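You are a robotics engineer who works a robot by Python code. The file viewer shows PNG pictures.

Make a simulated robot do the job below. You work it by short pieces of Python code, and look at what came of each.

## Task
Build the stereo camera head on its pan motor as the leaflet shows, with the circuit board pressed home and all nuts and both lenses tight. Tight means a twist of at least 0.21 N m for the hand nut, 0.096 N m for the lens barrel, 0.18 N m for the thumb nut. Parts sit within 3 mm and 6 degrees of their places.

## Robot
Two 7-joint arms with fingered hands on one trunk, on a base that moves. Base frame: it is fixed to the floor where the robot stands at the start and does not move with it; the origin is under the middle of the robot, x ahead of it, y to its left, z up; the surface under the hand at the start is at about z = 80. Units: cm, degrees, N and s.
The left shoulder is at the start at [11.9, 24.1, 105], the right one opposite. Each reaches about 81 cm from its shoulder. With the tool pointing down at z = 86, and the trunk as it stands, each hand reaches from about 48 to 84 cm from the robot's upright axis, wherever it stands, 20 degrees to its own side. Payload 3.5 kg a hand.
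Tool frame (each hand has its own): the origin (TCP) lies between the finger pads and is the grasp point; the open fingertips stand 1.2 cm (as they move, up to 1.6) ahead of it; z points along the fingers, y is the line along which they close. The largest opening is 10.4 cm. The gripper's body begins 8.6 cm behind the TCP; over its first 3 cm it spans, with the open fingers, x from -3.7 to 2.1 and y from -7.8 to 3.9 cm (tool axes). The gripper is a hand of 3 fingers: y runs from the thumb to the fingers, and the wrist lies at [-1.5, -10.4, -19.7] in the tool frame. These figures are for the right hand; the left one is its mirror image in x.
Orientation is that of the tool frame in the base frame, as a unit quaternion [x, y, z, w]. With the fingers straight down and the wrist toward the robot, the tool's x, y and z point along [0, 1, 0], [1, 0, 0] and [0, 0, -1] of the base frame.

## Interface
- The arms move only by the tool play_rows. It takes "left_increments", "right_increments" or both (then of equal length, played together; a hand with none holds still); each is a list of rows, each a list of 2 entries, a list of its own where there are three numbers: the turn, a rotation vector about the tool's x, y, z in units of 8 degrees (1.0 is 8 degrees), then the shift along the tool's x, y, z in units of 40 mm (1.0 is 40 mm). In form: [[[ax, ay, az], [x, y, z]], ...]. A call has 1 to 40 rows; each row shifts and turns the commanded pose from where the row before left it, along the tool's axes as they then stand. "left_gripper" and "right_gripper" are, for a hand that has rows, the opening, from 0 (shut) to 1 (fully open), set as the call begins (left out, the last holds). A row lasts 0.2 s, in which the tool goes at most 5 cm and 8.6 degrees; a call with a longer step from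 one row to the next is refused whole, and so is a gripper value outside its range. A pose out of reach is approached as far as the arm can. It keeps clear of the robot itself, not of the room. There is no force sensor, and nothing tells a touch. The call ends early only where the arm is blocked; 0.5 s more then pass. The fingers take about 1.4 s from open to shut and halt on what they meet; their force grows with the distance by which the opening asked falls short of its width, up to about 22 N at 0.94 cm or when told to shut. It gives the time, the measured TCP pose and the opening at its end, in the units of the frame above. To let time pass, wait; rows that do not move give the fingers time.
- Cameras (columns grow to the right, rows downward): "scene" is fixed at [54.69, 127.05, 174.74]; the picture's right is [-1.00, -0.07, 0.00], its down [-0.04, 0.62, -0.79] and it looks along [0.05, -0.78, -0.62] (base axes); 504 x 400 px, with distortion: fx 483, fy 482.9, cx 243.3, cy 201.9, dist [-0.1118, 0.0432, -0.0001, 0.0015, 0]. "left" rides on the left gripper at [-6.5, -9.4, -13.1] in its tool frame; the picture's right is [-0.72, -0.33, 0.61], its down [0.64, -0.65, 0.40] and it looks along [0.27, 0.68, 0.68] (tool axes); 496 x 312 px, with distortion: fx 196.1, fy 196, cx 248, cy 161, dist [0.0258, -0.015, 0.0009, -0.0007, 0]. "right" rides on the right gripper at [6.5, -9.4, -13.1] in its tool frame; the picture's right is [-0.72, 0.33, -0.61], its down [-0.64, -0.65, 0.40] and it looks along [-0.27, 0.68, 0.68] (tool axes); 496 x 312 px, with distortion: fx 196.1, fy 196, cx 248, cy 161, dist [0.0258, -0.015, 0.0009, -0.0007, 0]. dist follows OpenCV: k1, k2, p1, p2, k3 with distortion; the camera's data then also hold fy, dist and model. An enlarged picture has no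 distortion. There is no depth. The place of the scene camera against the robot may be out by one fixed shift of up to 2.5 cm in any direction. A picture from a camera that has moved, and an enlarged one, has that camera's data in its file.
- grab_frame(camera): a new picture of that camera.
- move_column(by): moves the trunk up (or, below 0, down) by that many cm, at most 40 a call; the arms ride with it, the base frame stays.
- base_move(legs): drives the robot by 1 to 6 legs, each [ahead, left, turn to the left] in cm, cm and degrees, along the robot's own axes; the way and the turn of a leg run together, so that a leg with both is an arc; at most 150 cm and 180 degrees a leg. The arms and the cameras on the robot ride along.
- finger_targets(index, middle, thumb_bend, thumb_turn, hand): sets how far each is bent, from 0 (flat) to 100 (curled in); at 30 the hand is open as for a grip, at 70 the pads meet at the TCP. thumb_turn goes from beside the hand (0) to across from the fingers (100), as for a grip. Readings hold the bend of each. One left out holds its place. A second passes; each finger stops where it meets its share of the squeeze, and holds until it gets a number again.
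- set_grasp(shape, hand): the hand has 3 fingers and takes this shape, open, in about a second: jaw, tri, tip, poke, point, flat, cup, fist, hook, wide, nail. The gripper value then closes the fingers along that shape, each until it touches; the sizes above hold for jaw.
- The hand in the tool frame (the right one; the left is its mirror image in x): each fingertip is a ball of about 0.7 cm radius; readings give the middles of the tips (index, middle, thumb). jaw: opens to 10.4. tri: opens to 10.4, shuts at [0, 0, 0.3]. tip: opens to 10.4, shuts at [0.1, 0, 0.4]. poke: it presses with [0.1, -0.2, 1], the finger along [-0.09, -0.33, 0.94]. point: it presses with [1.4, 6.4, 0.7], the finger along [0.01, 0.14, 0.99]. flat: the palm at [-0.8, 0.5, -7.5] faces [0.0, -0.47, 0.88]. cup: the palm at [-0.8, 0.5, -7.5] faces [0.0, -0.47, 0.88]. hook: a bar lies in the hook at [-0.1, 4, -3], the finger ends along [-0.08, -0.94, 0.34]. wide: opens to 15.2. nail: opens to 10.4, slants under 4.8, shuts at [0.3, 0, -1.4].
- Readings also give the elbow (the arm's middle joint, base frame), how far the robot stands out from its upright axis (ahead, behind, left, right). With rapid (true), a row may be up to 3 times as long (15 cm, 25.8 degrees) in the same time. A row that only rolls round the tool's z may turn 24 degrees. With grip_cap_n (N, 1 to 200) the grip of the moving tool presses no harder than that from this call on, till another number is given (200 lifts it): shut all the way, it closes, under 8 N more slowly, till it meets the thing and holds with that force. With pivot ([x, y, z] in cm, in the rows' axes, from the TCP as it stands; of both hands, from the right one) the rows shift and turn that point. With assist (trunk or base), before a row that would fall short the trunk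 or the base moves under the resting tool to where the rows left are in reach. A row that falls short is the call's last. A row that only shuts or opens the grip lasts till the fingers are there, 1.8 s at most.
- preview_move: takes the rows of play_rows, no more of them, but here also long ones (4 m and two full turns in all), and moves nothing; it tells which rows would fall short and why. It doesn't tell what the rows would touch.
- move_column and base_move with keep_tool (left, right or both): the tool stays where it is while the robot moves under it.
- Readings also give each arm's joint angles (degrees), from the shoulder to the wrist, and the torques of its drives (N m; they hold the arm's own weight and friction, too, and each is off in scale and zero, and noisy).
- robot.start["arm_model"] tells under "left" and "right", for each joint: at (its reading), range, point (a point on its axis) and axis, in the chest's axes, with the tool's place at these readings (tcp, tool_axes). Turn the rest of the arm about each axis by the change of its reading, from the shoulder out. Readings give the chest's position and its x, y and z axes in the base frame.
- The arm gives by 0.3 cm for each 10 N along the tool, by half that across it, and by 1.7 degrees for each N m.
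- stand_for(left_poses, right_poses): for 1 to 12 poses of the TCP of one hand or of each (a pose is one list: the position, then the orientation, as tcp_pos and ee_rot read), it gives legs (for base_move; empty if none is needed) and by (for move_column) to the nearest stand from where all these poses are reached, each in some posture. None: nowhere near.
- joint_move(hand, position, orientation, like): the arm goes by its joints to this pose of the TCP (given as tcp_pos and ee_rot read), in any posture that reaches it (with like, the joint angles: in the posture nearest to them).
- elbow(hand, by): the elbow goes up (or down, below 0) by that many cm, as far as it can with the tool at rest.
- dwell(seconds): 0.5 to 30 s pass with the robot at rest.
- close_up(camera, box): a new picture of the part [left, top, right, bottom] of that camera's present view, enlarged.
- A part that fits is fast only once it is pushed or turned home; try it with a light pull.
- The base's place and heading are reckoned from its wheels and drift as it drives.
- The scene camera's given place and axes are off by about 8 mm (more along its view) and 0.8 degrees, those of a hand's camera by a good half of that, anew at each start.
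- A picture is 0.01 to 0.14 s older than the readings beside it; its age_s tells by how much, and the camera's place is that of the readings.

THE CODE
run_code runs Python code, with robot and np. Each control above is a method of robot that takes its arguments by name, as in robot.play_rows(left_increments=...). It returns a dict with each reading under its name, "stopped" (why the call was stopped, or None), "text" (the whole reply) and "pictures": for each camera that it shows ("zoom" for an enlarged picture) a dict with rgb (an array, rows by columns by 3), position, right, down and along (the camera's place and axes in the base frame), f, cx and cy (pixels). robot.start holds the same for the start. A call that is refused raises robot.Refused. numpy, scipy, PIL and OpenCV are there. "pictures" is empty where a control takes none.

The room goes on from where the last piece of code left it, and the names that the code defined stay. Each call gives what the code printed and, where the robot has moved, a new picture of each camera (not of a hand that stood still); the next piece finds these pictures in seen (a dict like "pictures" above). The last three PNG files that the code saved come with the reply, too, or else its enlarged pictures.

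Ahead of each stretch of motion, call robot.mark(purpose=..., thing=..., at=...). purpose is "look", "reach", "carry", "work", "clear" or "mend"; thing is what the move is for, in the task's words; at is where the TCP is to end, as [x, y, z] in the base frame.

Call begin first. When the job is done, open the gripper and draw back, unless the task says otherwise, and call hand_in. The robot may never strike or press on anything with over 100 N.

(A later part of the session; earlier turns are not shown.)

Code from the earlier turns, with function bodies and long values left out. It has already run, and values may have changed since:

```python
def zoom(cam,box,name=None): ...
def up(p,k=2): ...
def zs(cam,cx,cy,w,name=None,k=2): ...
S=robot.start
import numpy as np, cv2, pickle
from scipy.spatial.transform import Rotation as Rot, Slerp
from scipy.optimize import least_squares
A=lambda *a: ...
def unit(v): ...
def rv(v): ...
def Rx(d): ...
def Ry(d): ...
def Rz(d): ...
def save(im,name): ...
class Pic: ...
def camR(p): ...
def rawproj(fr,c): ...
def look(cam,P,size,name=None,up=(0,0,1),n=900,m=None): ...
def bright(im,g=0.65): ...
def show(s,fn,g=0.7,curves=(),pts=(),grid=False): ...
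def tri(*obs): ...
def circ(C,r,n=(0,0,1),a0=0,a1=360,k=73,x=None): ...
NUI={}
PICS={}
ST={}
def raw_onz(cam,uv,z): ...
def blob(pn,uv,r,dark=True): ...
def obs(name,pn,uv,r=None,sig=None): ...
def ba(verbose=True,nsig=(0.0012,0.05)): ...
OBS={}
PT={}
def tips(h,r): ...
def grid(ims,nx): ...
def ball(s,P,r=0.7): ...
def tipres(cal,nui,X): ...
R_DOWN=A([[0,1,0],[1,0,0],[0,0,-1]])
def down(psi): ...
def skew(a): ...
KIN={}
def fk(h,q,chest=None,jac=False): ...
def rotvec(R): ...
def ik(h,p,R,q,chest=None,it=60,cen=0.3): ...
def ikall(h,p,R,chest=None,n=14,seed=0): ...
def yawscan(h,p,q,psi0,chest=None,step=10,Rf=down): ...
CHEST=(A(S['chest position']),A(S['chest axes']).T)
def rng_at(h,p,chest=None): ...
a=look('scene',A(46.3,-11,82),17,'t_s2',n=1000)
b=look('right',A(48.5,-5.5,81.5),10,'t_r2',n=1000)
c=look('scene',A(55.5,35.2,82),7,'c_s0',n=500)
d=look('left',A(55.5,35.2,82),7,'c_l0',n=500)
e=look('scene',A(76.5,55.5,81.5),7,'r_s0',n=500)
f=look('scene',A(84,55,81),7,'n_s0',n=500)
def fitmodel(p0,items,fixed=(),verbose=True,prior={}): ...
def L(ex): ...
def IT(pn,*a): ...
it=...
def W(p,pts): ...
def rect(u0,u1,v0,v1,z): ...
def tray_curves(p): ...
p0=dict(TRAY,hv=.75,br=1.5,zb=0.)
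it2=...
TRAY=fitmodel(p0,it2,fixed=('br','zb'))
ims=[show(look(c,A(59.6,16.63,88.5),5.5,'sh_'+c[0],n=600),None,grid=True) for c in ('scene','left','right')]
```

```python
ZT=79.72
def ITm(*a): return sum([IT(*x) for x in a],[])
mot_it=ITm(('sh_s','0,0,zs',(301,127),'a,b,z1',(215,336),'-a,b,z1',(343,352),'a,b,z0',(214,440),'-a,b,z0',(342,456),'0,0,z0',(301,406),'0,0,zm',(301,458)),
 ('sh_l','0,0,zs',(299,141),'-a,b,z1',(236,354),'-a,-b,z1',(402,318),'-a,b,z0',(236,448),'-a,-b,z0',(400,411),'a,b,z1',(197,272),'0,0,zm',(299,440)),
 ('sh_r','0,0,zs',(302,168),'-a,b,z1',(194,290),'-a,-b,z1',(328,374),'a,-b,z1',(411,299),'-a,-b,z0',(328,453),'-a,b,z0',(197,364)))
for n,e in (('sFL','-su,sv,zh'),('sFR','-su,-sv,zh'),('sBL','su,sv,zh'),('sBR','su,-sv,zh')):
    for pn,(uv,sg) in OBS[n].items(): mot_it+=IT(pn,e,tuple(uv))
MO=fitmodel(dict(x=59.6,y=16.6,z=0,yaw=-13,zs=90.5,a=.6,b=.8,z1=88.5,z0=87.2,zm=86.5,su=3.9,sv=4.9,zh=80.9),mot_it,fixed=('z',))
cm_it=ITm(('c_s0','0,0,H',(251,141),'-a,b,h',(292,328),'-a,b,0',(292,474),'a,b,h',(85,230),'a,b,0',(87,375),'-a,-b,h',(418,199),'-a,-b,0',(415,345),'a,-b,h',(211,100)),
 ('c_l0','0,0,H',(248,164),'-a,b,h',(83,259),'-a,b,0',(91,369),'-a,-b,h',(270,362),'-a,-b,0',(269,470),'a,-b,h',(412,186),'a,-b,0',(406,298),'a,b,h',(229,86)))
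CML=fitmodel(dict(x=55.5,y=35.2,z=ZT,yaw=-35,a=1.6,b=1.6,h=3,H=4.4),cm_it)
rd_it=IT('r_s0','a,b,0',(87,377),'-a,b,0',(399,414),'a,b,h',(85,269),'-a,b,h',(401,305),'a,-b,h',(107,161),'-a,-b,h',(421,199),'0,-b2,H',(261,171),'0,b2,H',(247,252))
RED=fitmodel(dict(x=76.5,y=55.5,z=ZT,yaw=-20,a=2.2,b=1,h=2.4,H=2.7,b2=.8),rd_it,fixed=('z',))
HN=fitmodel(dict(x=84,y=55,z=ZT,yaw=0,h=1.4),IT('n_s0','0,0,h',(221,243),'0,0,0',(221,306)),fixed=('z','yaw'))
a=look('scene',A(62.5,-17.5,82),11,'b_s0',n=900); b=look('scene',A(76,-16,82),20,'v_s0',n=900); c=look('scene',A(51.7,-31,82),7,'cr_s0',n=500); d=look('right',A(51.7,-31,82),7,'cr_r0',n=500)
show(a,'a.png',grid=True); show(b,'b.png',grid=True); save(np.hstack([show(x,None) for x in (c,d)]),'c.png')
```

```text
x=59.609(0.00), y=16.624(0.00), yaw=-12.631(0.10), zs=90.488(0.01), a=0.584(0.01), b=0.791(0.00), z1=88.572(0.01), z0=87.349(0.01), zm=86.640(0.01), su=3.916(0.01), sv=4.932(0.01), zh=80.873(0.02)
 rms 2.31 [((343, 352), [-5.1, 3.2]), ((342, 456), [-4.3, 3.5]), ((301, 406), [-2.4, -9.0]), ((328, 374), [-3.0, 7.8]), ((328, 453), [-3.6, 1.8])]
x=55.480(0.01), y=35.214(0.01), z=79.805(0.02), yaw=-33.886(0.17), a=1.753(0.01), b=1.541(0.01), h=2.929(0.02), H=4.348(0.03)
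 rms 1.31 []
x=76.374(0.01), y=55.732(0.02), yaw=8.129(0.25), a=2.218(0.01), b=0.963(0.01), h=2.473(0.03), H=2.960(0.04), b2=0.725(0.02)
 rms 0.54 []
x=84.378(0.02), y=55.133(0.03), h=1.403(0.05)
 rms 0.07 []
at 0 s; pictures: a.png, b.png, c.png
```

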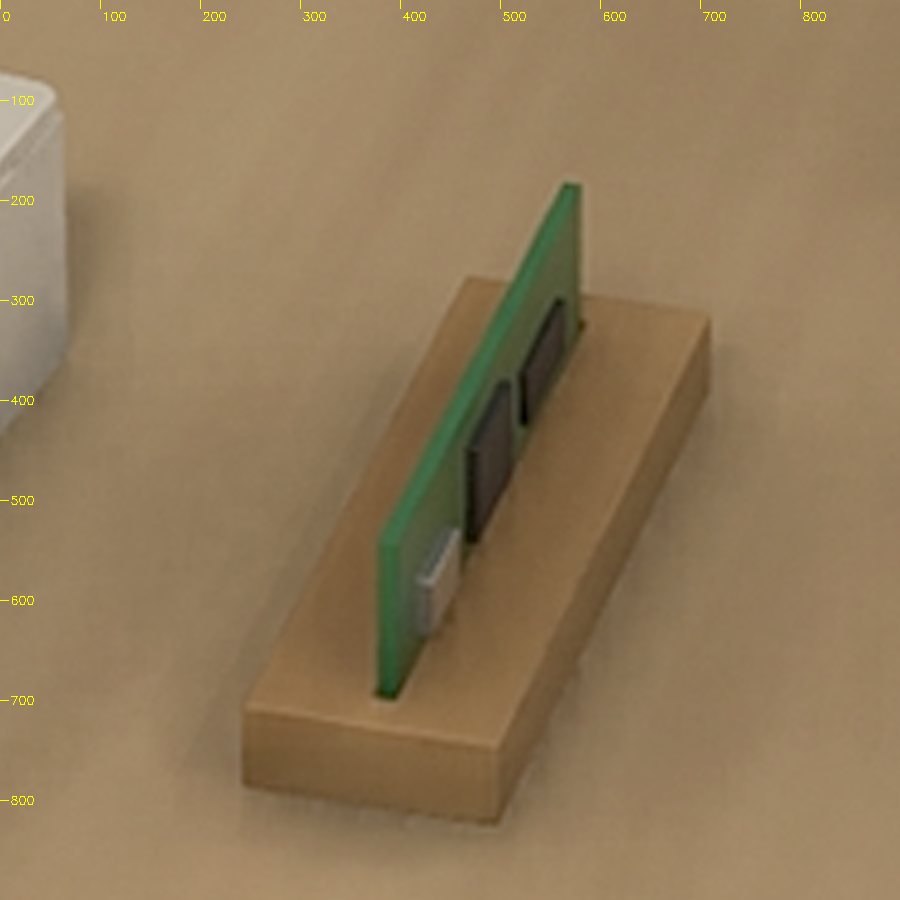

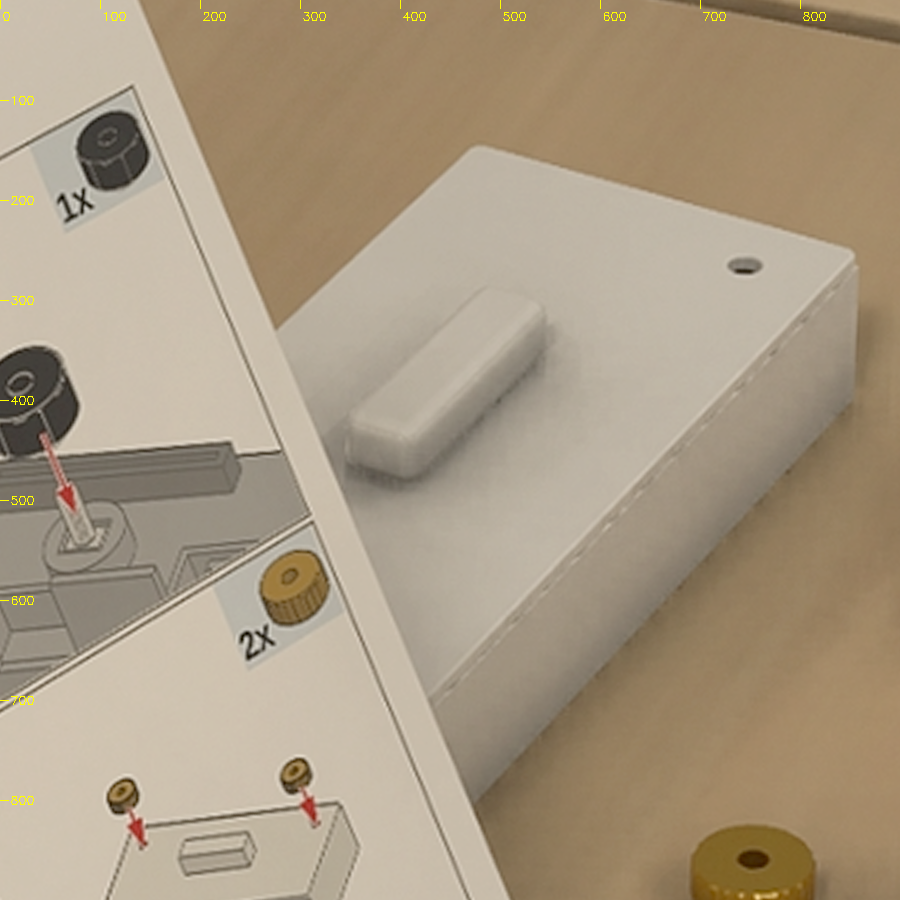

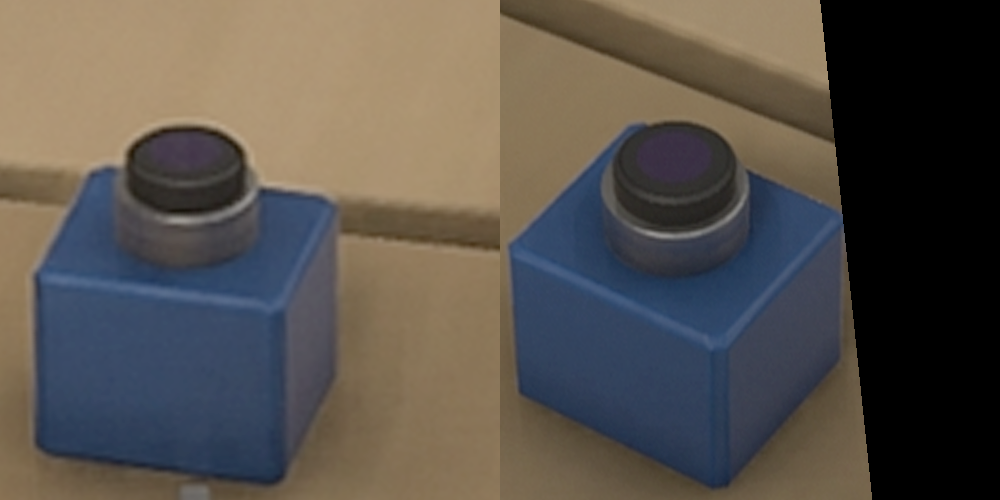

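```python
cm_it=ITm(('cr_s0','0,0,H',(186,153),'-a,b,h',(280,306),'-a,b,0',(282,488),'a,b,h',(35,272),'a,b,0',(37,448),'-a,-b,h',(339,198),'-a,-b,0',(338,373),'a,-b,h',(95,165)),
 ('cr_r0','0,0,H',(175,156),'a,b,h',(8,245),'a,b,0',(19,391),'-a,b,h',(219,343),'-a,b,0',(220,490),'-a,-b,h',(348,215),'-a,-b,0',(343,358),'a,-b,h',(131,120)))
CMR=fitmodel(dict(x=51.7,y=-31,z=ZT,yaw=-15,a=1.75,b=1.55,h=3,H=4.4),cm_it)
bd_it=ITm(('b_s0','a,b,h',(244,708),'a,b,0',(244,784),'-a,b,h',(498,745),'-a,b,0',(498,824),'-a,-b,h',(711,317),'-a,-b,0',(711,392),'a,-b,h',(467,277),
   't,L,H',(379,541),'-t,L,H',(398,544),'t,-L,H',(564,182),'-t,-L,H',(582,184),'t,L,h',(379,695),'-t,L,h',(397,698),'-t,-L,h',(582,328)),
   ('t_r0','a,b,h',(121,101),'-a,b,h',(183,151),'-a,b,0',(189,168),'0,L,H',(158,66),'0,L,h',(169,111)))
BD=fitmodel(dict(x=62.3,y=-17.5,z=ZT,yaw=-10,a=1.55,b=5,h=1.1,t=.11,L=4.1,H=3.3),bd_it)
cv_it=ITm(('v_s0','pu,pv,H',(745,265),'U1,V,H',(859,253),'U1,V,0',(857,403),'-U0,V,H',(476,143),'hu+a,b,HH',(550,303),'hu-a,b,HH',(487,284),'hu-a,-b,HH',(345,423),'hu+a,-b,HH',(412,440),'hu+a,-b,H',(412,482)),
  ('q_r0','pu,-pv,H',(530,24),'U1,-V,H',(451,80),'U1,-V,0',(451,186)),('q_l0','U1,-V,0',(259,316),'U1,-V,H',(253,152),'-U0,-V,0',(105,86)))
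CV=fitmodel(dict(x=76,y=-16,z=ZT,yaw=160,pu=2.4,pv=8.68,H=3.5,U1=4.2,U0=5.2,V=10.3,hu=-.5,a=.8,b=2.7,HH=4.6),cv_it,fixed=('pu',))
a=look('scene',PT['lensL']-A(0,0,1.2),5,'le_s0',n=500); b=look('left',PT['lensR']-A(0,0,1.2),5,'le_l0',n=500); c=look('left',PT['tnR']-A(0,0,.5),5,'tn_l0',n=500); d=look('scene',PT['bear'],6,'be_s0',n=500)
def cyl(P,prof): return [circ([P[0],P[1],z],r) for r,z in prof]
save(grid([show(a,None,curves=cyl(PT['lensL'],[(1.5,82.42),(1.5,80.9),(1.3,ZT+.05)])),show(b,None,curves=cyl(PT['lensR'],[(1.5,82.42),(1.5,80.9),(1.3,ZT+.05)])),show(c,None,curves=cyl(PT['tnR'],[(1.25,80.92),(1.25,80.1),(.3,80.92),(.8,ZT+.05)])),show(d,None,curves=cyl(PT['bear'],[(2.4,80.48),(1.03,80.48),(2.4,ZT+.05)]))],2),'a.png')
```

```text
x=52.591(0.01), y=-30.535(0.03), z=79.649(0.02), yaw=-16.382(0.20), a=1.770(0.01), b=1.544(0.01), h=2.893(0.02), H=4.244(0.03)
 rms 2.25 [((282, 488), [-2.2, -4.0]), ((175, 156), [1.9, 3.8]), ((219, 343), [2.7, 5.4]), ((131, 120), [6.2, -0.1])]
x=62.127(0.01), y=-18.088(0.04), z=79.659(0.03), yaw=-12.681(0.07), a=1.588(0.01), b=4.997(0.01), h=1.119(0.02), t=0.115(0.01), L=4.243(0.01), H=3.291(0.02)
 rms 1.67 [((189, 168), [1.4, 4.7]), ((158, 66), [-0.5, 3.9])]
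x=75.387(0.04), y=-14.697(0.07), z=79.671(0.06), yaw=159.434(0.11), pv=8.640(0.06), H=4.036(0.03), U1=4.419(0.04), U0=5.464(0.05), V=10.401(0.04), hu=-0.479(0.04), a=0.809(0.02), b=3.170(0.02), HH=5.376(0.04)
 rms 2.73 [((412, 482), [-0.7, 10.1]), ((105, 86), [-1.8, -8.1])]
at 0 s; pictures: a.png
```

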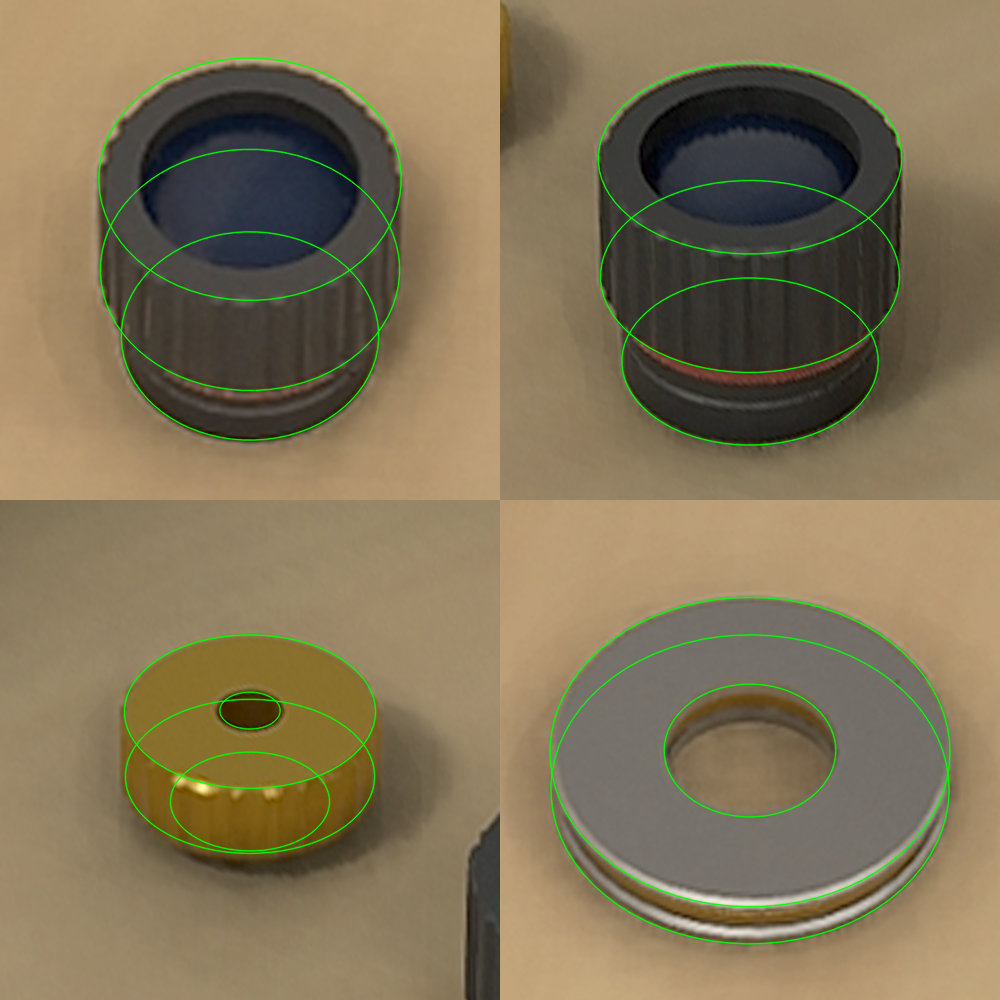

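```python
CH0=(A(10.0,0.0,105.56),A(S['chest axes']).T)
def chest_at(x,y,th): return (A(x,y,0)+Rz(th)@CH0[0],Rz(th)@CH0[1])
YAW=-12.63; U=Rz(YAW)@A(1,0,0); V=Rz(YAW)@A(0,1,0); Z=A(0,0,1); MC=A(59.61,16.62,0)
def ranges(h,p,ch,psi0=YAW):
    out=set()
    for q,m in ikall(h,p,down(psi0),ch,n=8):
        if q[0]<-20: continue
        k=list(yawscan(h,p,q,psi0,ch))
        if k: out.add((int(np.sign(q[5])),round(k[0]),round(k[-1])))
    return sorted(out)
tasks=[('left','bear',A(56.4,48.9,81.2)),('left','hn',A(84.4,55.1,81.3)),('left','red',A(76.4,55.7,82)),('left','mot',MC+Z*90),('right','mot',MC+Z*89),('right','tray',A(47.2,-12.4,81.6)),('right','cover',A(75.8,-14.9,85.3)),('right','tnRp',MC+2.4*U-8.68*V+92.5*Z)]
for d,s in ((50,0),(49,4)):
    b=MC-d*U+s*V; ch=chest_at(b[0],b[1],YAW); print(d,s,b)
    for h,n,p in tasks: print('  ',h,n,Rz(-YAW)@(p-b),ranges(h,p,ch))
```

```text
50 0 [10.82  27.553  0.   ]
   left bear [39.81  30.797 81.2  ] []
   left hn [65.776 42.969 81.3  ] [(-1, -73, 97), (1, -73, -13), (1, -13, 97)]
   left red [57.839 41.806 82.   ] [(-1, -123, 17), (-1, -123, 147), (1, -123, -13), (1, -23, 137)]
   left mot [50.  0. 90.] [(1, -73, 97)]
   right mot [50.  0. 89.] [(1, -133, 47)]
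   right tray [ 44.236 -31.031  81.6  ] []
   right cover [ 72.69  -27.217  85.3  ] [(-1, -93, 47), (1, -93, -3)]
   right tnRp [52.4  -8.68 92.5 ] [(1, -143, 37)]
49 4 [12.67  31.237  0.   ]
   left bear [38.81  26.797 81.2  ] []
   left hn [64.776 38.969 81.3  ] [(-1, -83, 107), (1, -23, 107)]
   left red [56.839 37.806 82.   ] [(-1, -143, 107), (1, -23, 147)]
   left mot [49. -4. 90.] [(-1, -193, 67), (1, -83, 67)]
   right mot [49. -4. 89.] [(1, -303, 47)]
   right tray [ 43.236 -35.031  81.6  ] [(-1, -13, 67), (-1, -13, 207), (1, -13, 57)]
   right cover [ 71.69  -31.217  85.3  ] [(-1, -103, 47), (1, -103, -3)]
   right tnRp [ 51.4  -12.68  92.5 ] [(1, -303, 37)]
at 0 s; pictures: none, as the robot has not moved
```

```python
lib4=r'''
def update(r):
    global CHEST,LAST
    LAST=r
    for h in ('left','right'):
        if h+'_tcp_pos' in r:
            ST[h]['pm']=A(r[h+'_tcp_pos']); ST[h]['Rm']=Rot.from_quat(r[h+'_ee_rot']).as_matrix()
            ST[h]['q']=A(r[h+'_joint angles']); ST[h]['tips']=A(r[h+'_fingertips']); ST[h]['gap']=r.get(h+'_finger_gap'); ST[h]['tq']=A(r[h+'_joint torques']); ST[h]['bend']=r[h+'_bend']
    if 'chest position' in r: CHEST=(A(r['chest position']),A(r['chest axes']).T)
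def status(h):
    s=ST[h]; print(f"{h} t={LAST.get('time')} stop={LAST.get('stopped')} cmd={s['p']} meas-cmd={s['pm']-s['p']} rot={np.degrees(rotvec(s['Rm']@s['R'].T))} gap={s['gap']} bend={s['bend']}\n   tips={s['tips'].tolist()} q={s['q']} tq={s['tq']}")
def path(p,R,wps,smooth=3):
    """wps: (pos, R or None, cm per row, deg per row)"""
    P=[];Q=[]; p0,R0=p,R
    for w in wps:
        p1=A(w[0]) if w[0] is not None else p; R1=w[1] if len(w)>1 and w[1] is not None else R
        v=w[2] if len(w)>2 else 4.0; om=w[3] if len(w)>3 else 8.0
        r=rotvec(R.T@R1); n=max(1,int(np.ceil(max(np.linalg.norm(p1-p)/v,np.degrees(np.linalg.norm(r))/om)-1e-6)))
        for i in range(1,n+1): P.append(p+(p1-p)*i/n); Q.append(R@rv(r*i/n))
        p,R=p1,R1
    if smooth>1:
        k=smooth-1; P=[p0]*k+P+[P[-1]]*k; Q=[R0]*k+Q+[Q[-1]]*k
        P2=[np.mean(P[i:i+smooth],0) for i in range(len(P)-k)]
        Q2=[Q[i]@rv(np.mean([rotvec(Q[i].T@x) for x in Q[i:i+smooth]],0)) for i in range(len(Q)-k)]
        P,Q=P2,Q2
    return list(zip(P,Q))
def torows(p,R,poses):
    rows=[]
    for p1,R1 in poses:
        r=np.degrees(rotvec(R.T@R1))/8; r[np.abs(r)<1e-7]=0; s=R.T@(p1-p)/4; s[np.abs(s)<1e-7]=0
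        rows.append([r.tolist(),s.tolist()]); p,R=p1,R1
    return rows
def follow(h,poses,q=None,chest=None,every=1):
    q=ST[h]['q'].copy() if q is None else q; out=[]
    for p,R in poses[::every]+[poses[-1]]:
        q,e,m=ik(h,p,R,q,chest,it=25,cen=1); out.append((e,m))
    o=np.array(out); print('  own IK: worst err %.2f, least margin %.0f, end q'%(o[:,0].max(),o[:,1].min()),np.round(q)); return q
def preview(h,wps,smooth=3):
    poses=path(ST[h]['p'],ST[h]['R'],wps,smooth); follow(h,poses)
    if len(poses)>40:
        k=int(np.ceil(len(poses)/39)); poses=poses[k-1::k]+[poses[-1]]
    r=robot.preview_move(**{h+'_increments':torows(ST[h]['p'],ST[h]['R'],poses)}); print(len(poses),'rows:',r['text']); return r
def play(h,poses,grip=None,quiet=False,**kw):
    for i in range(0,len(poses),40):
        ch=poses[i:i+40]; a={h+'_increments':torows(ST[h]['p'],ST[h]['R'],ch)}
        if grip is not None and i==0: a[h+'_gripper']=float(grip)
        r=robot.play_rows(**a,**kw); update(r); ST[h]['p'],ST[h]['R']=ch[-1][0].copy(),ch[-1][1].copy()
        LOG.append((h,r.get('time'),ST[h]['p'].copy(),ST[h]['R'].copy(),ST[h]['pm'].copy(),ST[h]['Rm'].copy(),ST[h]['q'].copy(),ST[h]['tq'].copy(),ST[h]['gap'],ST[h]['tips'].copy()))
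        if r['stopped'] or 'short' in r['text']:
            print('!!',r['text']); status(h); raise RuntimeError('stopped')
    if not quiet: status(h)
    return r
def go(h,wps,grip=None,smooth=3,**kw): return play(h,path(ST[h]['p'],ST[h]['R'],wps,smooth),grip,**kw)
def grip(h,g,**kw): return play(h,[(ST[h]['p'],ST[h]['R'])],g,**kw)
def mark(purpose,thing,at): robot.mark(purpose=purpose,thing=thing,at=[round(float(x),1) for x in at])
'''
exec(lib4); LOG=[]; update(S)
for h in ST:
    # start pose: mean of the reading, the camera's place and the joint model
    fr=S['pictures'][h]; pc=fr['position']-R_DOWN@A(-6.5 if h=='left' else 6.5,-9.4,-13.1); pf,_=fk(h,KIN[h]['q0'])
    print(h,ST[h]['pm'],pc,pf); ST[h]['p']=(ST[h]['pm']+pc+pf)/3
BEAR=PT['bear'].copy()
pb=A(BEAR[0],BEAR[1]-0.25,84.5)
r=preview('left',[(pb+A(-2,-1,5),down(0)),(pb,down(0),2.5)]); print(r.keys())
```

```text
left [ 38.15  41.9  109.18] [ 38.33  41.88 109.28] [ 38.265  41.81  109.234]
right [ 49.02   0.43 107.52] [ 48.99   0.52 107.43] [ 48.944   0.42  107.467]
  own IK: worst err 0.00, least margin 9, end q [-16. 105.  19.  97.  90. -39.  18.]
12 rows: every row is in reach
left fingertips at the last pose, as now bent (base frame): [[62.2, 48.0, 84.2], [62.3, 49.7, 84.1], [50.5, 48.6, 84.3]]
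dict_keys(['stopped', 'text', 'every row is in reach', 'left fingertips at the last pose, as now bent (base frame)', 'pictures'])
at 0 s; pictures: scene
```

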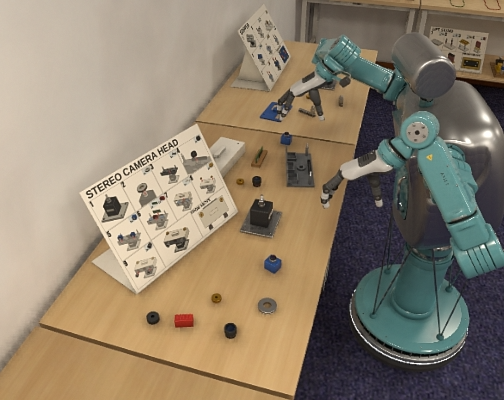

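```python
print(robot.preview_move(left_increments=[[[0,0,3],[0,2.5,0]]])['text'])
mark('reach','bearing',[BEAR[0],BEAR[1]-0.25,81.4])
go('left',[(pb+A(-2,-1,5),down(0)),(pb,down(0),2.5)],grip=0.62)
print(LAST['text'])
def camtcp(h):
    fr=robot.grab_frame(camera=h)['pictures'][h]; s=ST[h]
    return s['R'].T@(fr['position']-s['p']), np.degrees(rotvec((s['R'].T@camR(fr))@(R_DOWN.T@camR(S['pictures'][h])).T))
print(camtcp('left'))
a=look('left',BEAR,12,'be_l1'); b=look('scene',BEAR+A(0,0,2),12,'be_s1')
def tipsw(h): return ST[h]['p']+ST[h]['tips']@ST[h]['R'].T
cs=cyl(BEAR,[(2.4,BEAR[2]),(1.03,BEAR[2])])
show(a,'a.png',curves=cs+[ball(a,t) for t in tipsw('left')]); show(b,'b.png',curves=cs+[ball(b,t) for t in tipsw('left')])
```

```text
every row is in reach
left fingertips at the last pose, as now bent (base frame): [[53.3, 39.0, 109.0], [54.1, 40.5, 108.9], [42.9, 44.3, 109.1]]
left t=2.9 stop=None cmd=[56.381 48.605 84.5  ] meas-cmd=[ 0.079 -0.125  0.03 ] rot=[0. 0. 0.] gap=6.52 bend=[45.0, 45.0, 45.0, 99.0]
   tips=[[-0.59, 3.93, 0.4], [1.12, 3.87, 0.4], [0.0, -4.03, 0.31]] q=[-13.7 107.6  14.3  96.9  92.2 -36.3  18.5] tq=[ 8.68  8.26  5.17 -0.81 -0.38  0.67 -0.04]
time: 2.9
left_tcp_pos: [56.46, 48.48, 84.53]
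left_ee_rot: [0.707, 0.707, 0.0, 0.0]
left_finger_gap: 6.52
left_shape: jaw
left_bend: [45.0, 45.0, 45.0, 99.0]
left_fingertips: [[-0.59, 3.93, 0.4], [1.12, 3.87, 0.4], [0.0, -4.03, 0.31]]
left_joint angles: [-13.7, 107.6, 14.3, 96.9, 92.2, -36.3, 18.5]
left_joint torques: [8.68, 8.26, 5.17, -0.81, -0.38, 0.67, -0.04]
left_elbow: [19.4, 52.73, 112.27]
right_tcp_pos: [49.02, 0.44, 107.52]
right_ee_rot: [0.707, 0.707, -0.001, -0.001]
right_finger_gap: 10.34
right_shape: jaw
right_bend: [30.0, 30.0, 30.0, 97.0]
right_fingertips: [[0.56, 5.8, 0.26], [-1.17, 5.86, 0.39], [0.05, -5.94, 0.15]]
right_joint angles: [124.9, 9.8, -66.3, 100.4, -105.2, 112.5, -96.2]
right_joint torques: [12.99, 1.75, 6.59, -0.97, -0.32, -0.13, 0.05]
right_elbow: [39.85, -26.64, 115.93]
left joints allow a turn about the tool's z of: [90.0, -160.0]
trunk travel left (down, up): [-15.0, 60.4]
robot x, y, heading: [-0.02, -0.18, -0.0]
stands out: [63.3, 24.0, 59.0, 32.5]
chest position: [9.96, -0.06, 105.61]
chest axes: [[0.9608, 0.0, -0.2773], [0.0, 1.0, 0.0], [0.2773, 0.0, 0.9608]]
(array([ -6.555,  -9.521, -13.11 ]), array([-0.025,  0.002, -0.097]))
at 3 s; pictures: scene, left, a.png, b.png
```

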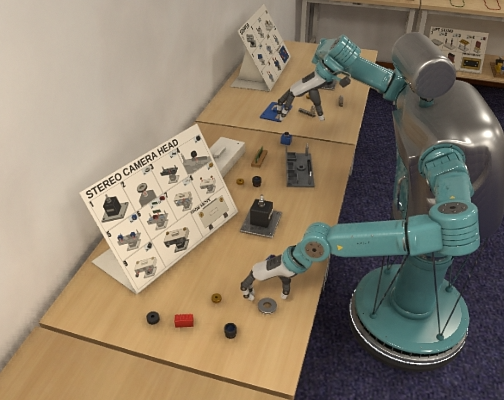

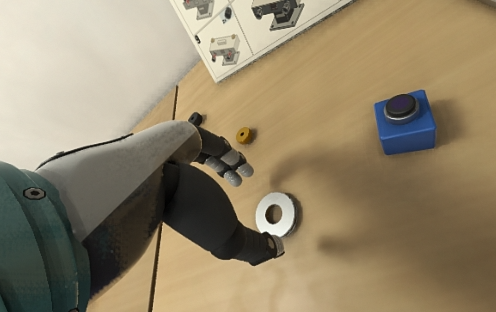

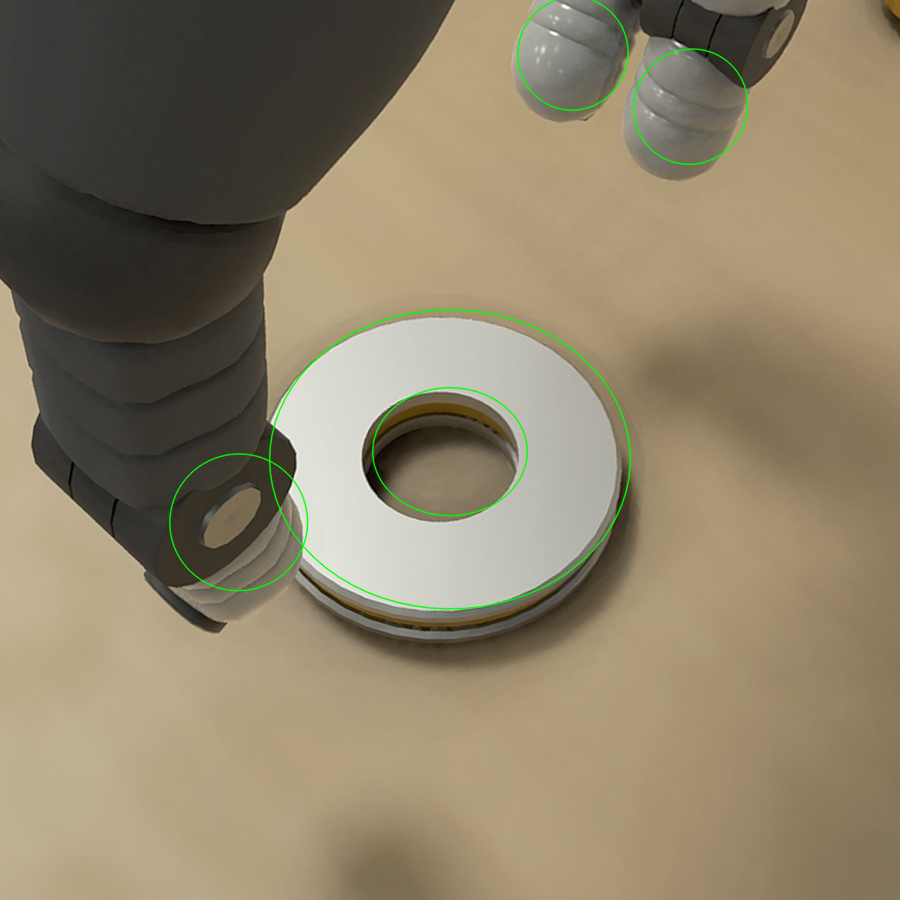

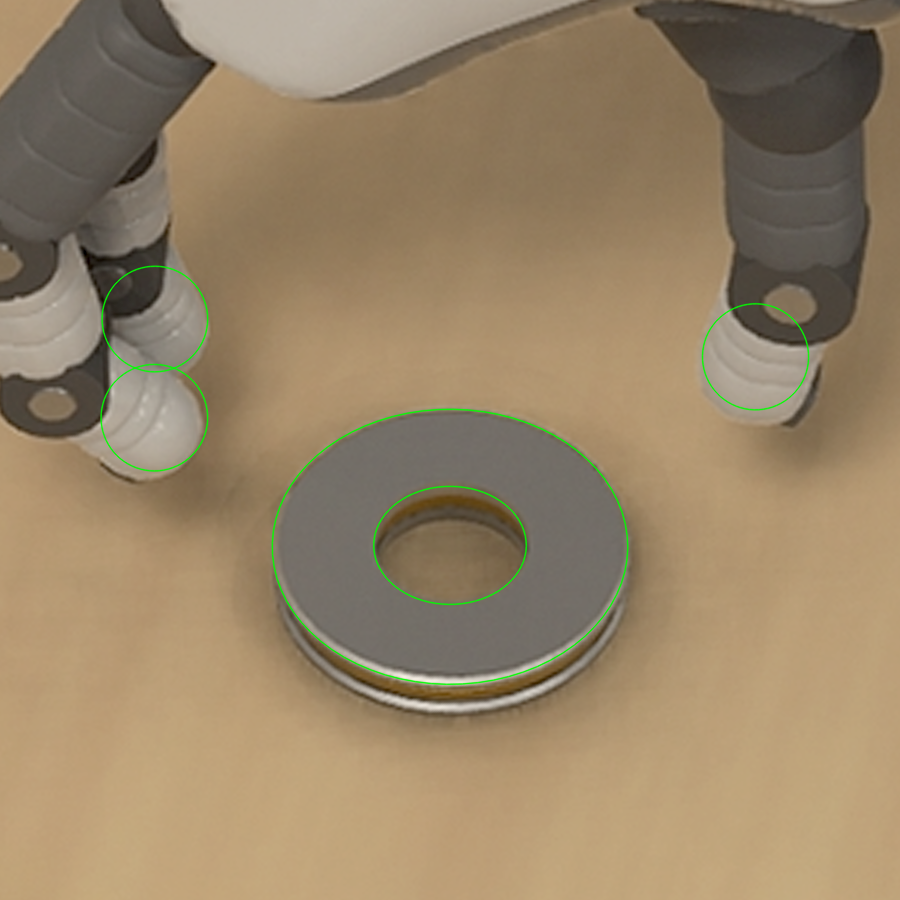

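```python
lib5=r'''
def edgefind(s,q,nrm,k,pol=0,sig=1.0):
    key='_g%g'%sig
    if not hasattr(s,key): setattr(s,key,cv2.GaussianBlur(bright(s.rgb,0.7).astype(np.float32),(0,0),sig))
    im=getattr(s,key); t=np.arange(-k-1,k+1.01,0.5)
    xy=(q[:,None,:]+t[None,:,None]*nrm[:,None,:]).astype(np.float32); tg=np.c_[-nrm[:,1],nrm[:,0]].astype(np.float32)
    v=sum(cv2.remap(im,xy[...,0]+j*tg[:,None,0],xy[...,1]+j*tg[:,None,1],cv2.INTER_LINEAR) for j in (-2,0,2))/3
    d=(v[:,4:]-v[:,:-4])/2; tt=t[2:-2]
    g=np.linalg.norm(d,axis=2) if pol==0 else np.maximum(pol*d.sum(2),0)/1.7
    g=g*np.exp(-0.5*(tt/(1.2*k))**2)
    i=np.clip(g.argmax(1),1,len(tt)-2); j=np.arange(len(q)); a,b,c=g[j,i-1],g[j,i],g[j,i+1]
    off=tt[i]+0.5*np.clip(0.5*(a-c)/np.minimum(a-2*b+c,-1e-6),-1,1)
    return off,b
def circfit(s,C,r,n=(0,0,1),k=15,pol=0,keep=None,scale=True,out=None):
    """image place of a circle's centre; pol=+1: brighter outside; keep(angle in picture, deg, y down)"""
    if isinstance(s,str): s=PICS[s]
    n=unit(n); q0=s.proj(circ(C,r,n,k=121,x=np.cross(n,[0.13,0.97,0.21]))[:-1]); c0=s.proj(C)
    tg=np.roll(q0,-1,0)-np.roll(q0,1,0); nr=np.c_[tg[:,1],-tg[:,0]]; nr/=np.linalg.norm(nr,axis=1)[:,None]
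    if ((q0-c0)*nr).sum()<0: nr=-nr
    if keep:
        m=np.array([keep(a%360) for a in np.degrees(np.arctan2(*(q0-c0).T[::-1]))]); q0,nr=q0[m],nr[m]
    x=np.zeros(3)
    for kk in (k,max(k*.6,3),4,3):
        q=q0+x[:2]+x[2]*(q0-c0); off,g=edgefind(s,q,nr,kk,pol); J=np.c_[nr,((q0-c0)*nr).sum(1)*scale]
        w0=np.minimum(g/np.median(g),1.0); w=w0.copy(); dx=np.zeros(3)
        for _ in range(12):
            dx=np.linalg.lstsq(J*w[:,None],off*w,rcond=1e-6)[0]; e=off-J@dx; w=w0/(1+(e/max(kk/8,0.7))**2)**.75
        x+=dx
    if out is not None: out.append(q0+x[:2]+x[2]*(q0-c0))
    s.last=dict(r=r*(1+x[2]),mad=np.median(abs(e)),inl=np.mean(abs(e)<1.2),shift=x[:2],pts=q0+x[:2]+x[2]*(q0-c0))
    return c0+x[:2]
def rep(s): l=(PICS[s] if isinstance(s,str) else s).last; return 'r=%.3f mad=%.2f inl=%.2f shift=%s'%(l['r'],l['mad'],l['inl'],np.round(l['shift'],1))
def cobs(name,pn,r,C=None,sig=0.7,**kw):
    uv=circfit(pn,PT[name] if C is None else C,r,**kw); print(' ',name,pn,np.round(uv,1),rep(pn)); obs(name,pn,uv,sig=sig); return uv
'''
exec(lib5)
for pn in ('be_l1','be_s1','p_l0','p_s0'): cobs('bear',pn,1.03)
a=look('left',PT['camL'],6,'c_l1',n=450); b=look('left',PT['tnL'],5,'tn_l1',n=450); c=look('left',MC+Z*85,16,'m_l1',n=900); d=look('left',A(84.4,55.1,81.1),6,'n_l1',n=450); e=look('left',A(76.4,55.7,82),8,'r_l1',n=450)
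save(grid([show(a,None,pts=[PT['camL']]),show(b,None,pts=[PT['tnL']]),show(d,None),show(e,None)],2),'a.png'); show(c,'b.png',pts=[PT[k] for k in ('sFL','sFR','sBL','stud')])
```

```text
bear be_l1 [439.7 454.8] r=1.046 mad=0.12 inl=0.99 shift=[-9.8  5.3]
  bear be_s1 [451.6 554.2] r=1.044 mad=0.39 inl=0.63 shift=[2.1 9.7]
  bear p_l0 [294.8 514. ] r=1.033 mad=0.04 inl=1.00 shift=[-0.1 -1.2]
  bear p_s0 [602.1 557. ] r=1.043 mad=0.73 inl=0.54 shift=[0.2 4.6]
at 3 s; pictures: a.png, b.png
```

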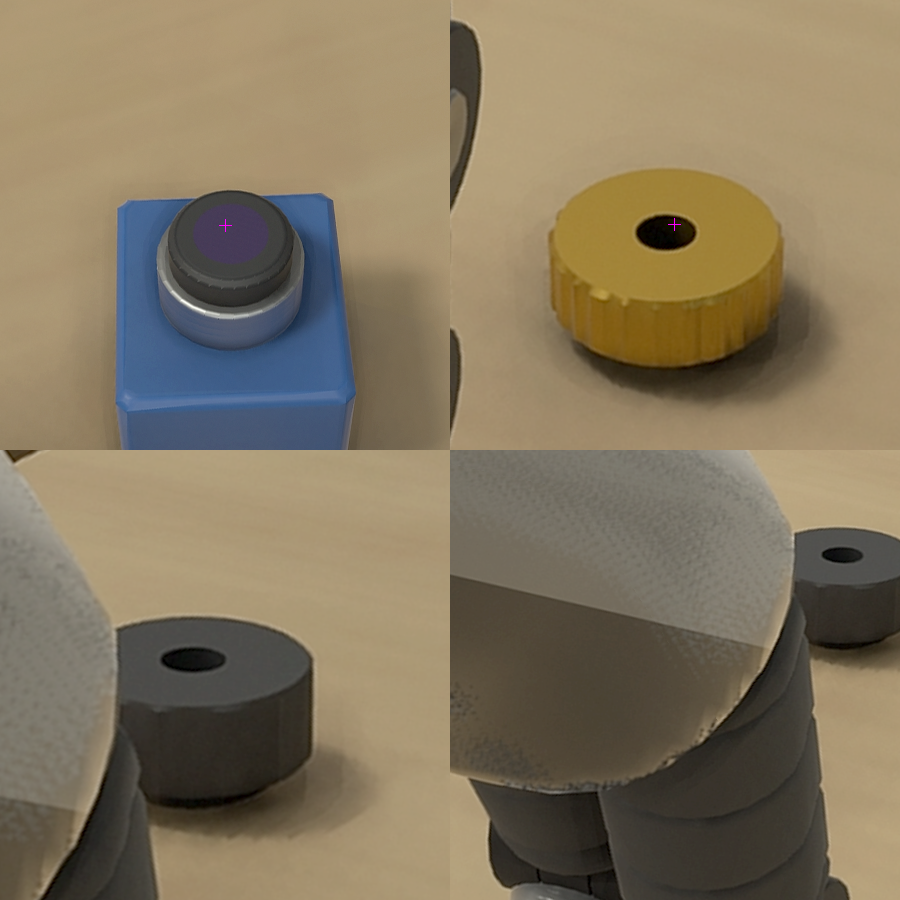

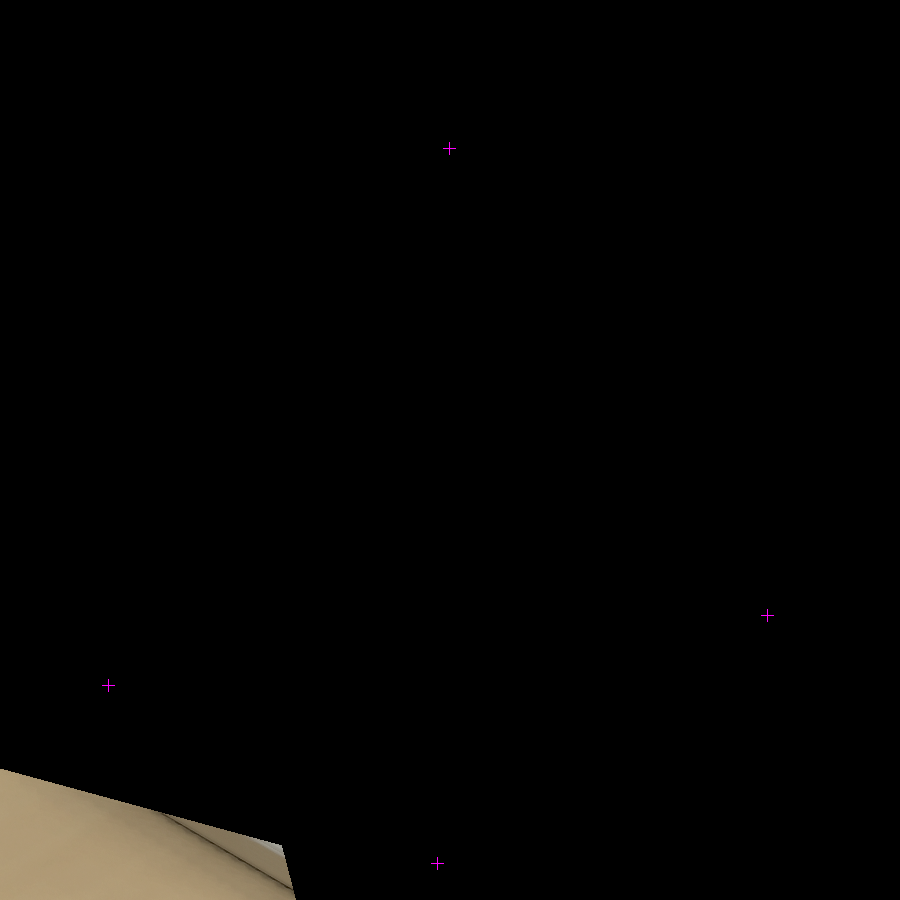

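```python
del OBS['bear']['be_s1']; obs('bear','p_s0',(602.5,553)); obs('bear','be_s1',(450,545))
obs('camL','c_l1',(230.5,234)); obs('tnL','tn_l1',(216,231),29); obs('hn','n_l1',(193,209)); obs('hn','n_s0',(221,243),30); obs('hn','p_s1',(48,495),20)
ba(nsig=(0.0012,0.07)); print(NUI)
BEAR=PT['bear'].copy()
```

```text
cost 46.3 dof 90
scene [-0.429 -1.003 -0.203] [-0.316 -0.95  -1.126] +- [0.078 0.125 0.108] [0.29  0.176 0.332]
left [ 0.039 -0.099 -0.278] [-0.143 -0.33  -0.736] +- [0.122 0.124 0.103] [0.07  0.062 0.088]
right [ 0.095 -0.023 -0.333] [0.695 0.19  0.527] +- [0.18  0.156 0.121] [0.076 0.086 0.097]
sFL [56.788 22.325 80.903] [0.081 0.072 0.107] {}
sFR [54.635 12.707 80.914] [0.08  0.079 0.107] {}
sBL [64.427 20.609 80.905] [0.095 0.076 0.109] {}
sBR [62.256 11.    80.908] [0.094 0.086 0.109] {}
stud [59.546 16.655 90.492] [0.073 0.073 0.087] {}
lab1 [57.21  19.249 84.448] [0.08  0.074 0.102] {}
lab2 [57.212 19.251 83.205] [0.082 0.075 0.107] {}
lab3 [56.327 15.323 84.446] [0.08  0.077 0.102] {}
lab4 [56.327 15.31  83.199] [0.083 0.078 0.107] {}
leaf1 [67.649 13.09  80.929] [0.102 0.091 0.119] {}
tnL [69.291 47.623 80.957] [0.12  0.079 0.116] {}
bear [56.265 48.868 80.551] [0.094 0.077 0.111] {}
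lensL [64.606 57.916 82.461] [0.122 0.098 0.116] {}
camL [55.377 35.223 84.14 ] [0.082 0.071 0.111] {}
tnR [67.649 -3.06  80.959] [0.109 0.116 0.118] {}
lensR [62.063 -2.536 82.464] [0.1   0.113 0.115] {}
tpA [44.484 -3.721 85.425] [0.083 0.113 0.122] {}
tc1 [42.845 -2.567 80.248] [0.091 0.124 0.141] {}
tc2 [48.319 -3.397 81.622] [0.093 0.173 0.16 ] {}
bh1 [ 64.667 -13.35   80.873] [0.122 0.169 0.144] {}
bh2 [ 61.616 -12.804  80.877] [0.116 0.165 0.144] {}
hn [84.086 55.394 81.413] [0.167 0.102 0.132] {}
{('left', np.float64(28.93), np.float64(35.38), np.float64(122.38)): array([ 0.   , -0.   ,  0.001, -0.023, -0.004,  0.068]), ('right', np.float64(39.59), np.float64(7.02), np.float64(120.53)): array([-0.   ,  0.   ,  0.   ,  0.013, -0.014, -0.026]), ('left', np.float64(46.86), np.float64(42.05), np.float64(97.61)): array([-0.   , -0.   , -0.   ,  0.051, -0.01 ,  0.01 ])}
at 3 s; pictures: none, as the robot has not moved
```

```python
pg=A(BEAR[0],BEAR[1]-0.25,80.97)
go('left',[(pg,None,1.2)])
grip('left',0.0,grip_cap_n=10)
a=look('left',BEAR,10,'be_l2'); b=look('scene',BEAR+A(0,0,1),12,'be_s2')
cs=cyl(BEAR,[(2.4,BEAR[2]),(1.03,BEAR[2])])
show(a,'a.png',curves=cs+[ball(a,t) for t in tipsw('left')]); show(b,'b.png',curves=cs+[ball(b,t) for t in tipsw('left')]); print(camtcp('left'))
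```

```text
left t=4.2 stop=None cmd=[56.265 48.618 80.97 ] meas-cmd=[-0.055  0.072  0.25 ] rot=[ 0.    -0.162  0.   ] gap=6.51 bend=[45.0, 45.0, 45.0, 99.0]
   tips=[[-0.59, 3.93, 0.4], [1.12, 3.87, 0.4], [0.0, -4.03, 0.31]] q=[-19.8 108.   14.1  96.4  89.5 -30.2  21. ] tq=[ 7.22  7.28  4.45 -1.49 -0.44  0.34 -0.17]
left t=4.9 stop=None cmd=[56.265 48.618 80.97 ] meas-cmd=[-0.045  0.092  0.27 ] rot=[ 0.    -0.162  0.   ] gap=5.32 bend=[50.0, 52.0, 48.0, 100.0]
   tips=[[-0.65, 3.31, 0.37], [1.05, 3.1, 0.38], [0.0, -3.49, 0.36]] q=[-19.8 108.   14.2  96.3  89.5 -30.2  20.9] tq=[ 6.93  7.97  4.26 -0.97 -0.24  0.24 -0.17]
(array([ -6.438,  -9.375, -13.37 ]), array([-0.151, -0.025, -0.044]))
at 5 s; pictures: scene, left, a.png, b.png
```

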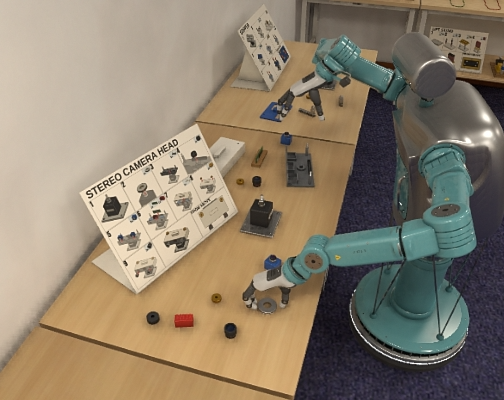

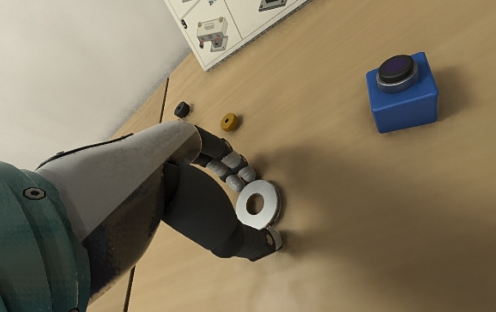

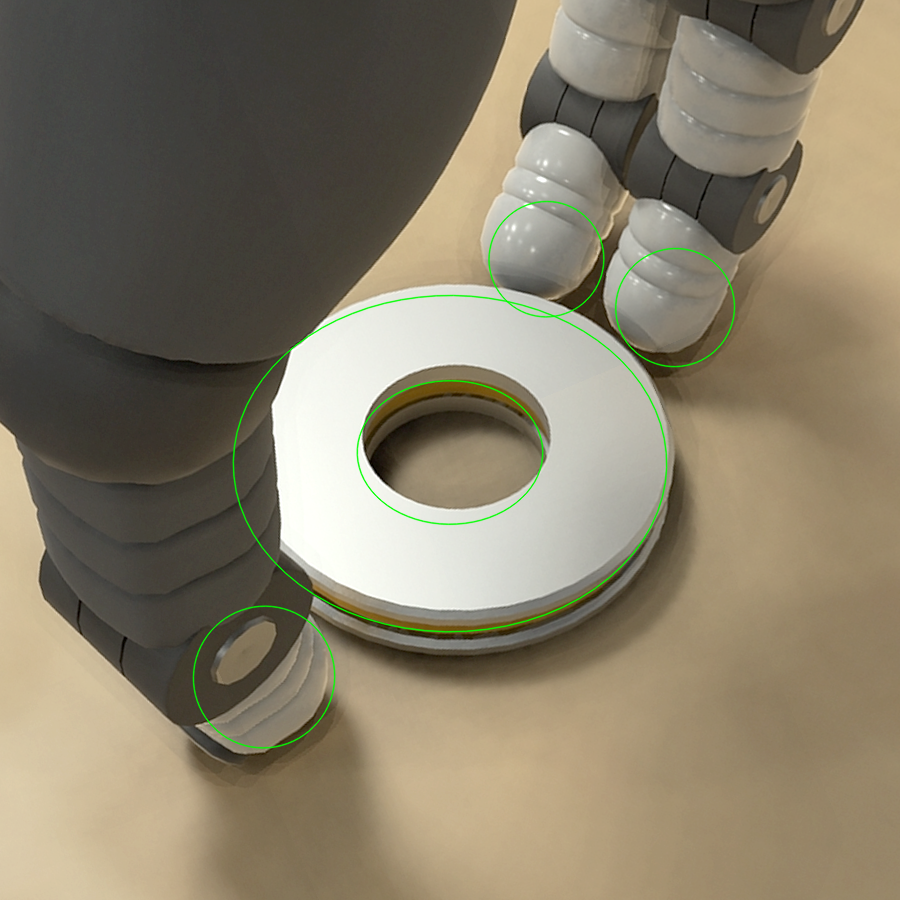

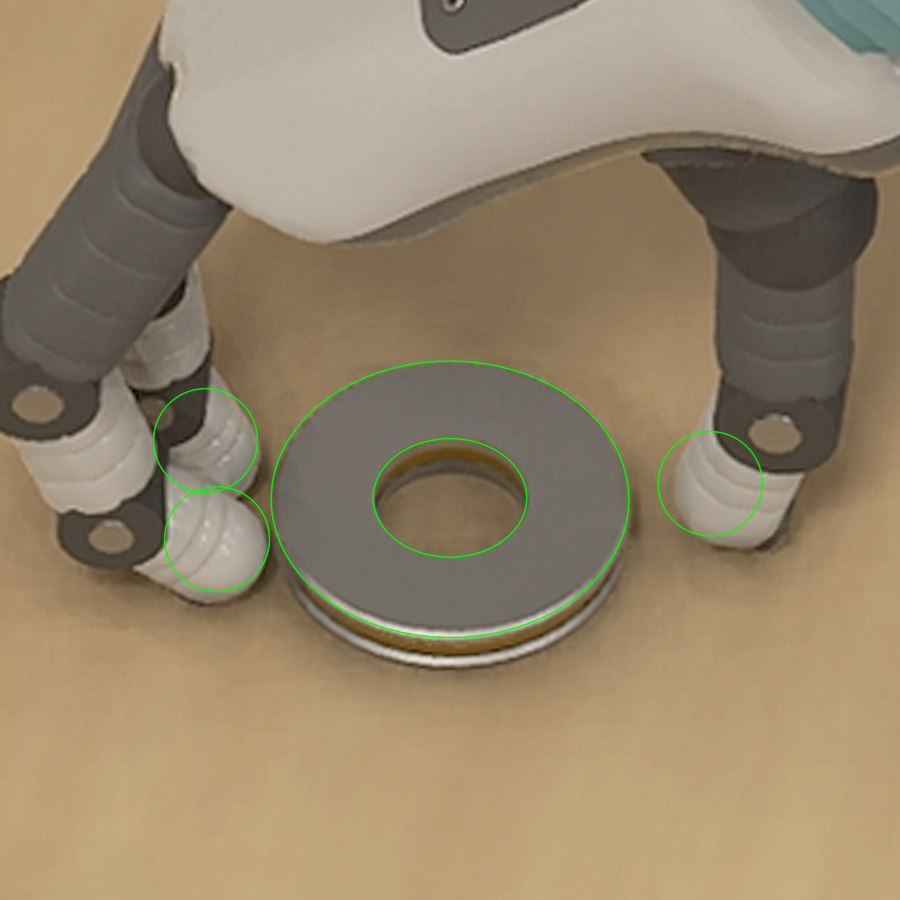

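```python
def match(s1,uv,s2,uv2,half=40,srch=30):
    g1=s1.rgb.astype(np.float32); g2=s2.rgb.astype(np.float32); x,y=map(int,uv); X,Y=map(int,uv2)
    t=g1[max(y-half,0):y+half+1,x-half:x+half+1]; w=g2[Y-half-srch:Y+half+srch+1,X-half-srch:X+half+srch+1]
    m=cv2.matchTemplate(w,t,cv2.TM_CCOEFF_NORMED); j,i=np.unravel_index(m.argmax(),m.shape)
    f=lambda a,b,c:0.5*(a-c)/(a-2*b+c)
    return A(X-srch+i+f(*m[j,i-1:i+2]),Y-srch+j+f(*m[j-1:j+2,i])),m.max()
s1,s2=PICS['be_s1'],PICS['be_s2']
for uv in ((315,80),(230,60),(680,45)):
    P=s1.onplane(uv,A(56,50,0),(0,1,0)); q=s2.proj(P+A(-0.116,0.013,-3.53)); q2,c=match(s1,uv,s2,q); print(uv,q,q2,c,(q2-q)/75)
b=look('scene',BEAR+A(0,0,0.5),9,'be_s3',n=1000,m=500); a=look('left',tipsw('left')[:2].mean(0),5,'be_l3',n=1000,m=600)
save(np.vstack([show(b,None),show(a,None)]),'a.png')
print(robot.grab_frame(camera='left')['text'])
```

```text
(315, 80) [324.902 218.256] [331.466 223.058] 0.95991623 [0.088 0.064]
(230, 60) [241.486 199.349] [247.16  204.606] 0.924575 [0.076 0.07 ]
(680, 45) [682.81  183.613] [685.854 189.273] 0.9785235 [0.041 0.075]
taken
at 5 s; pictures: a.png
```

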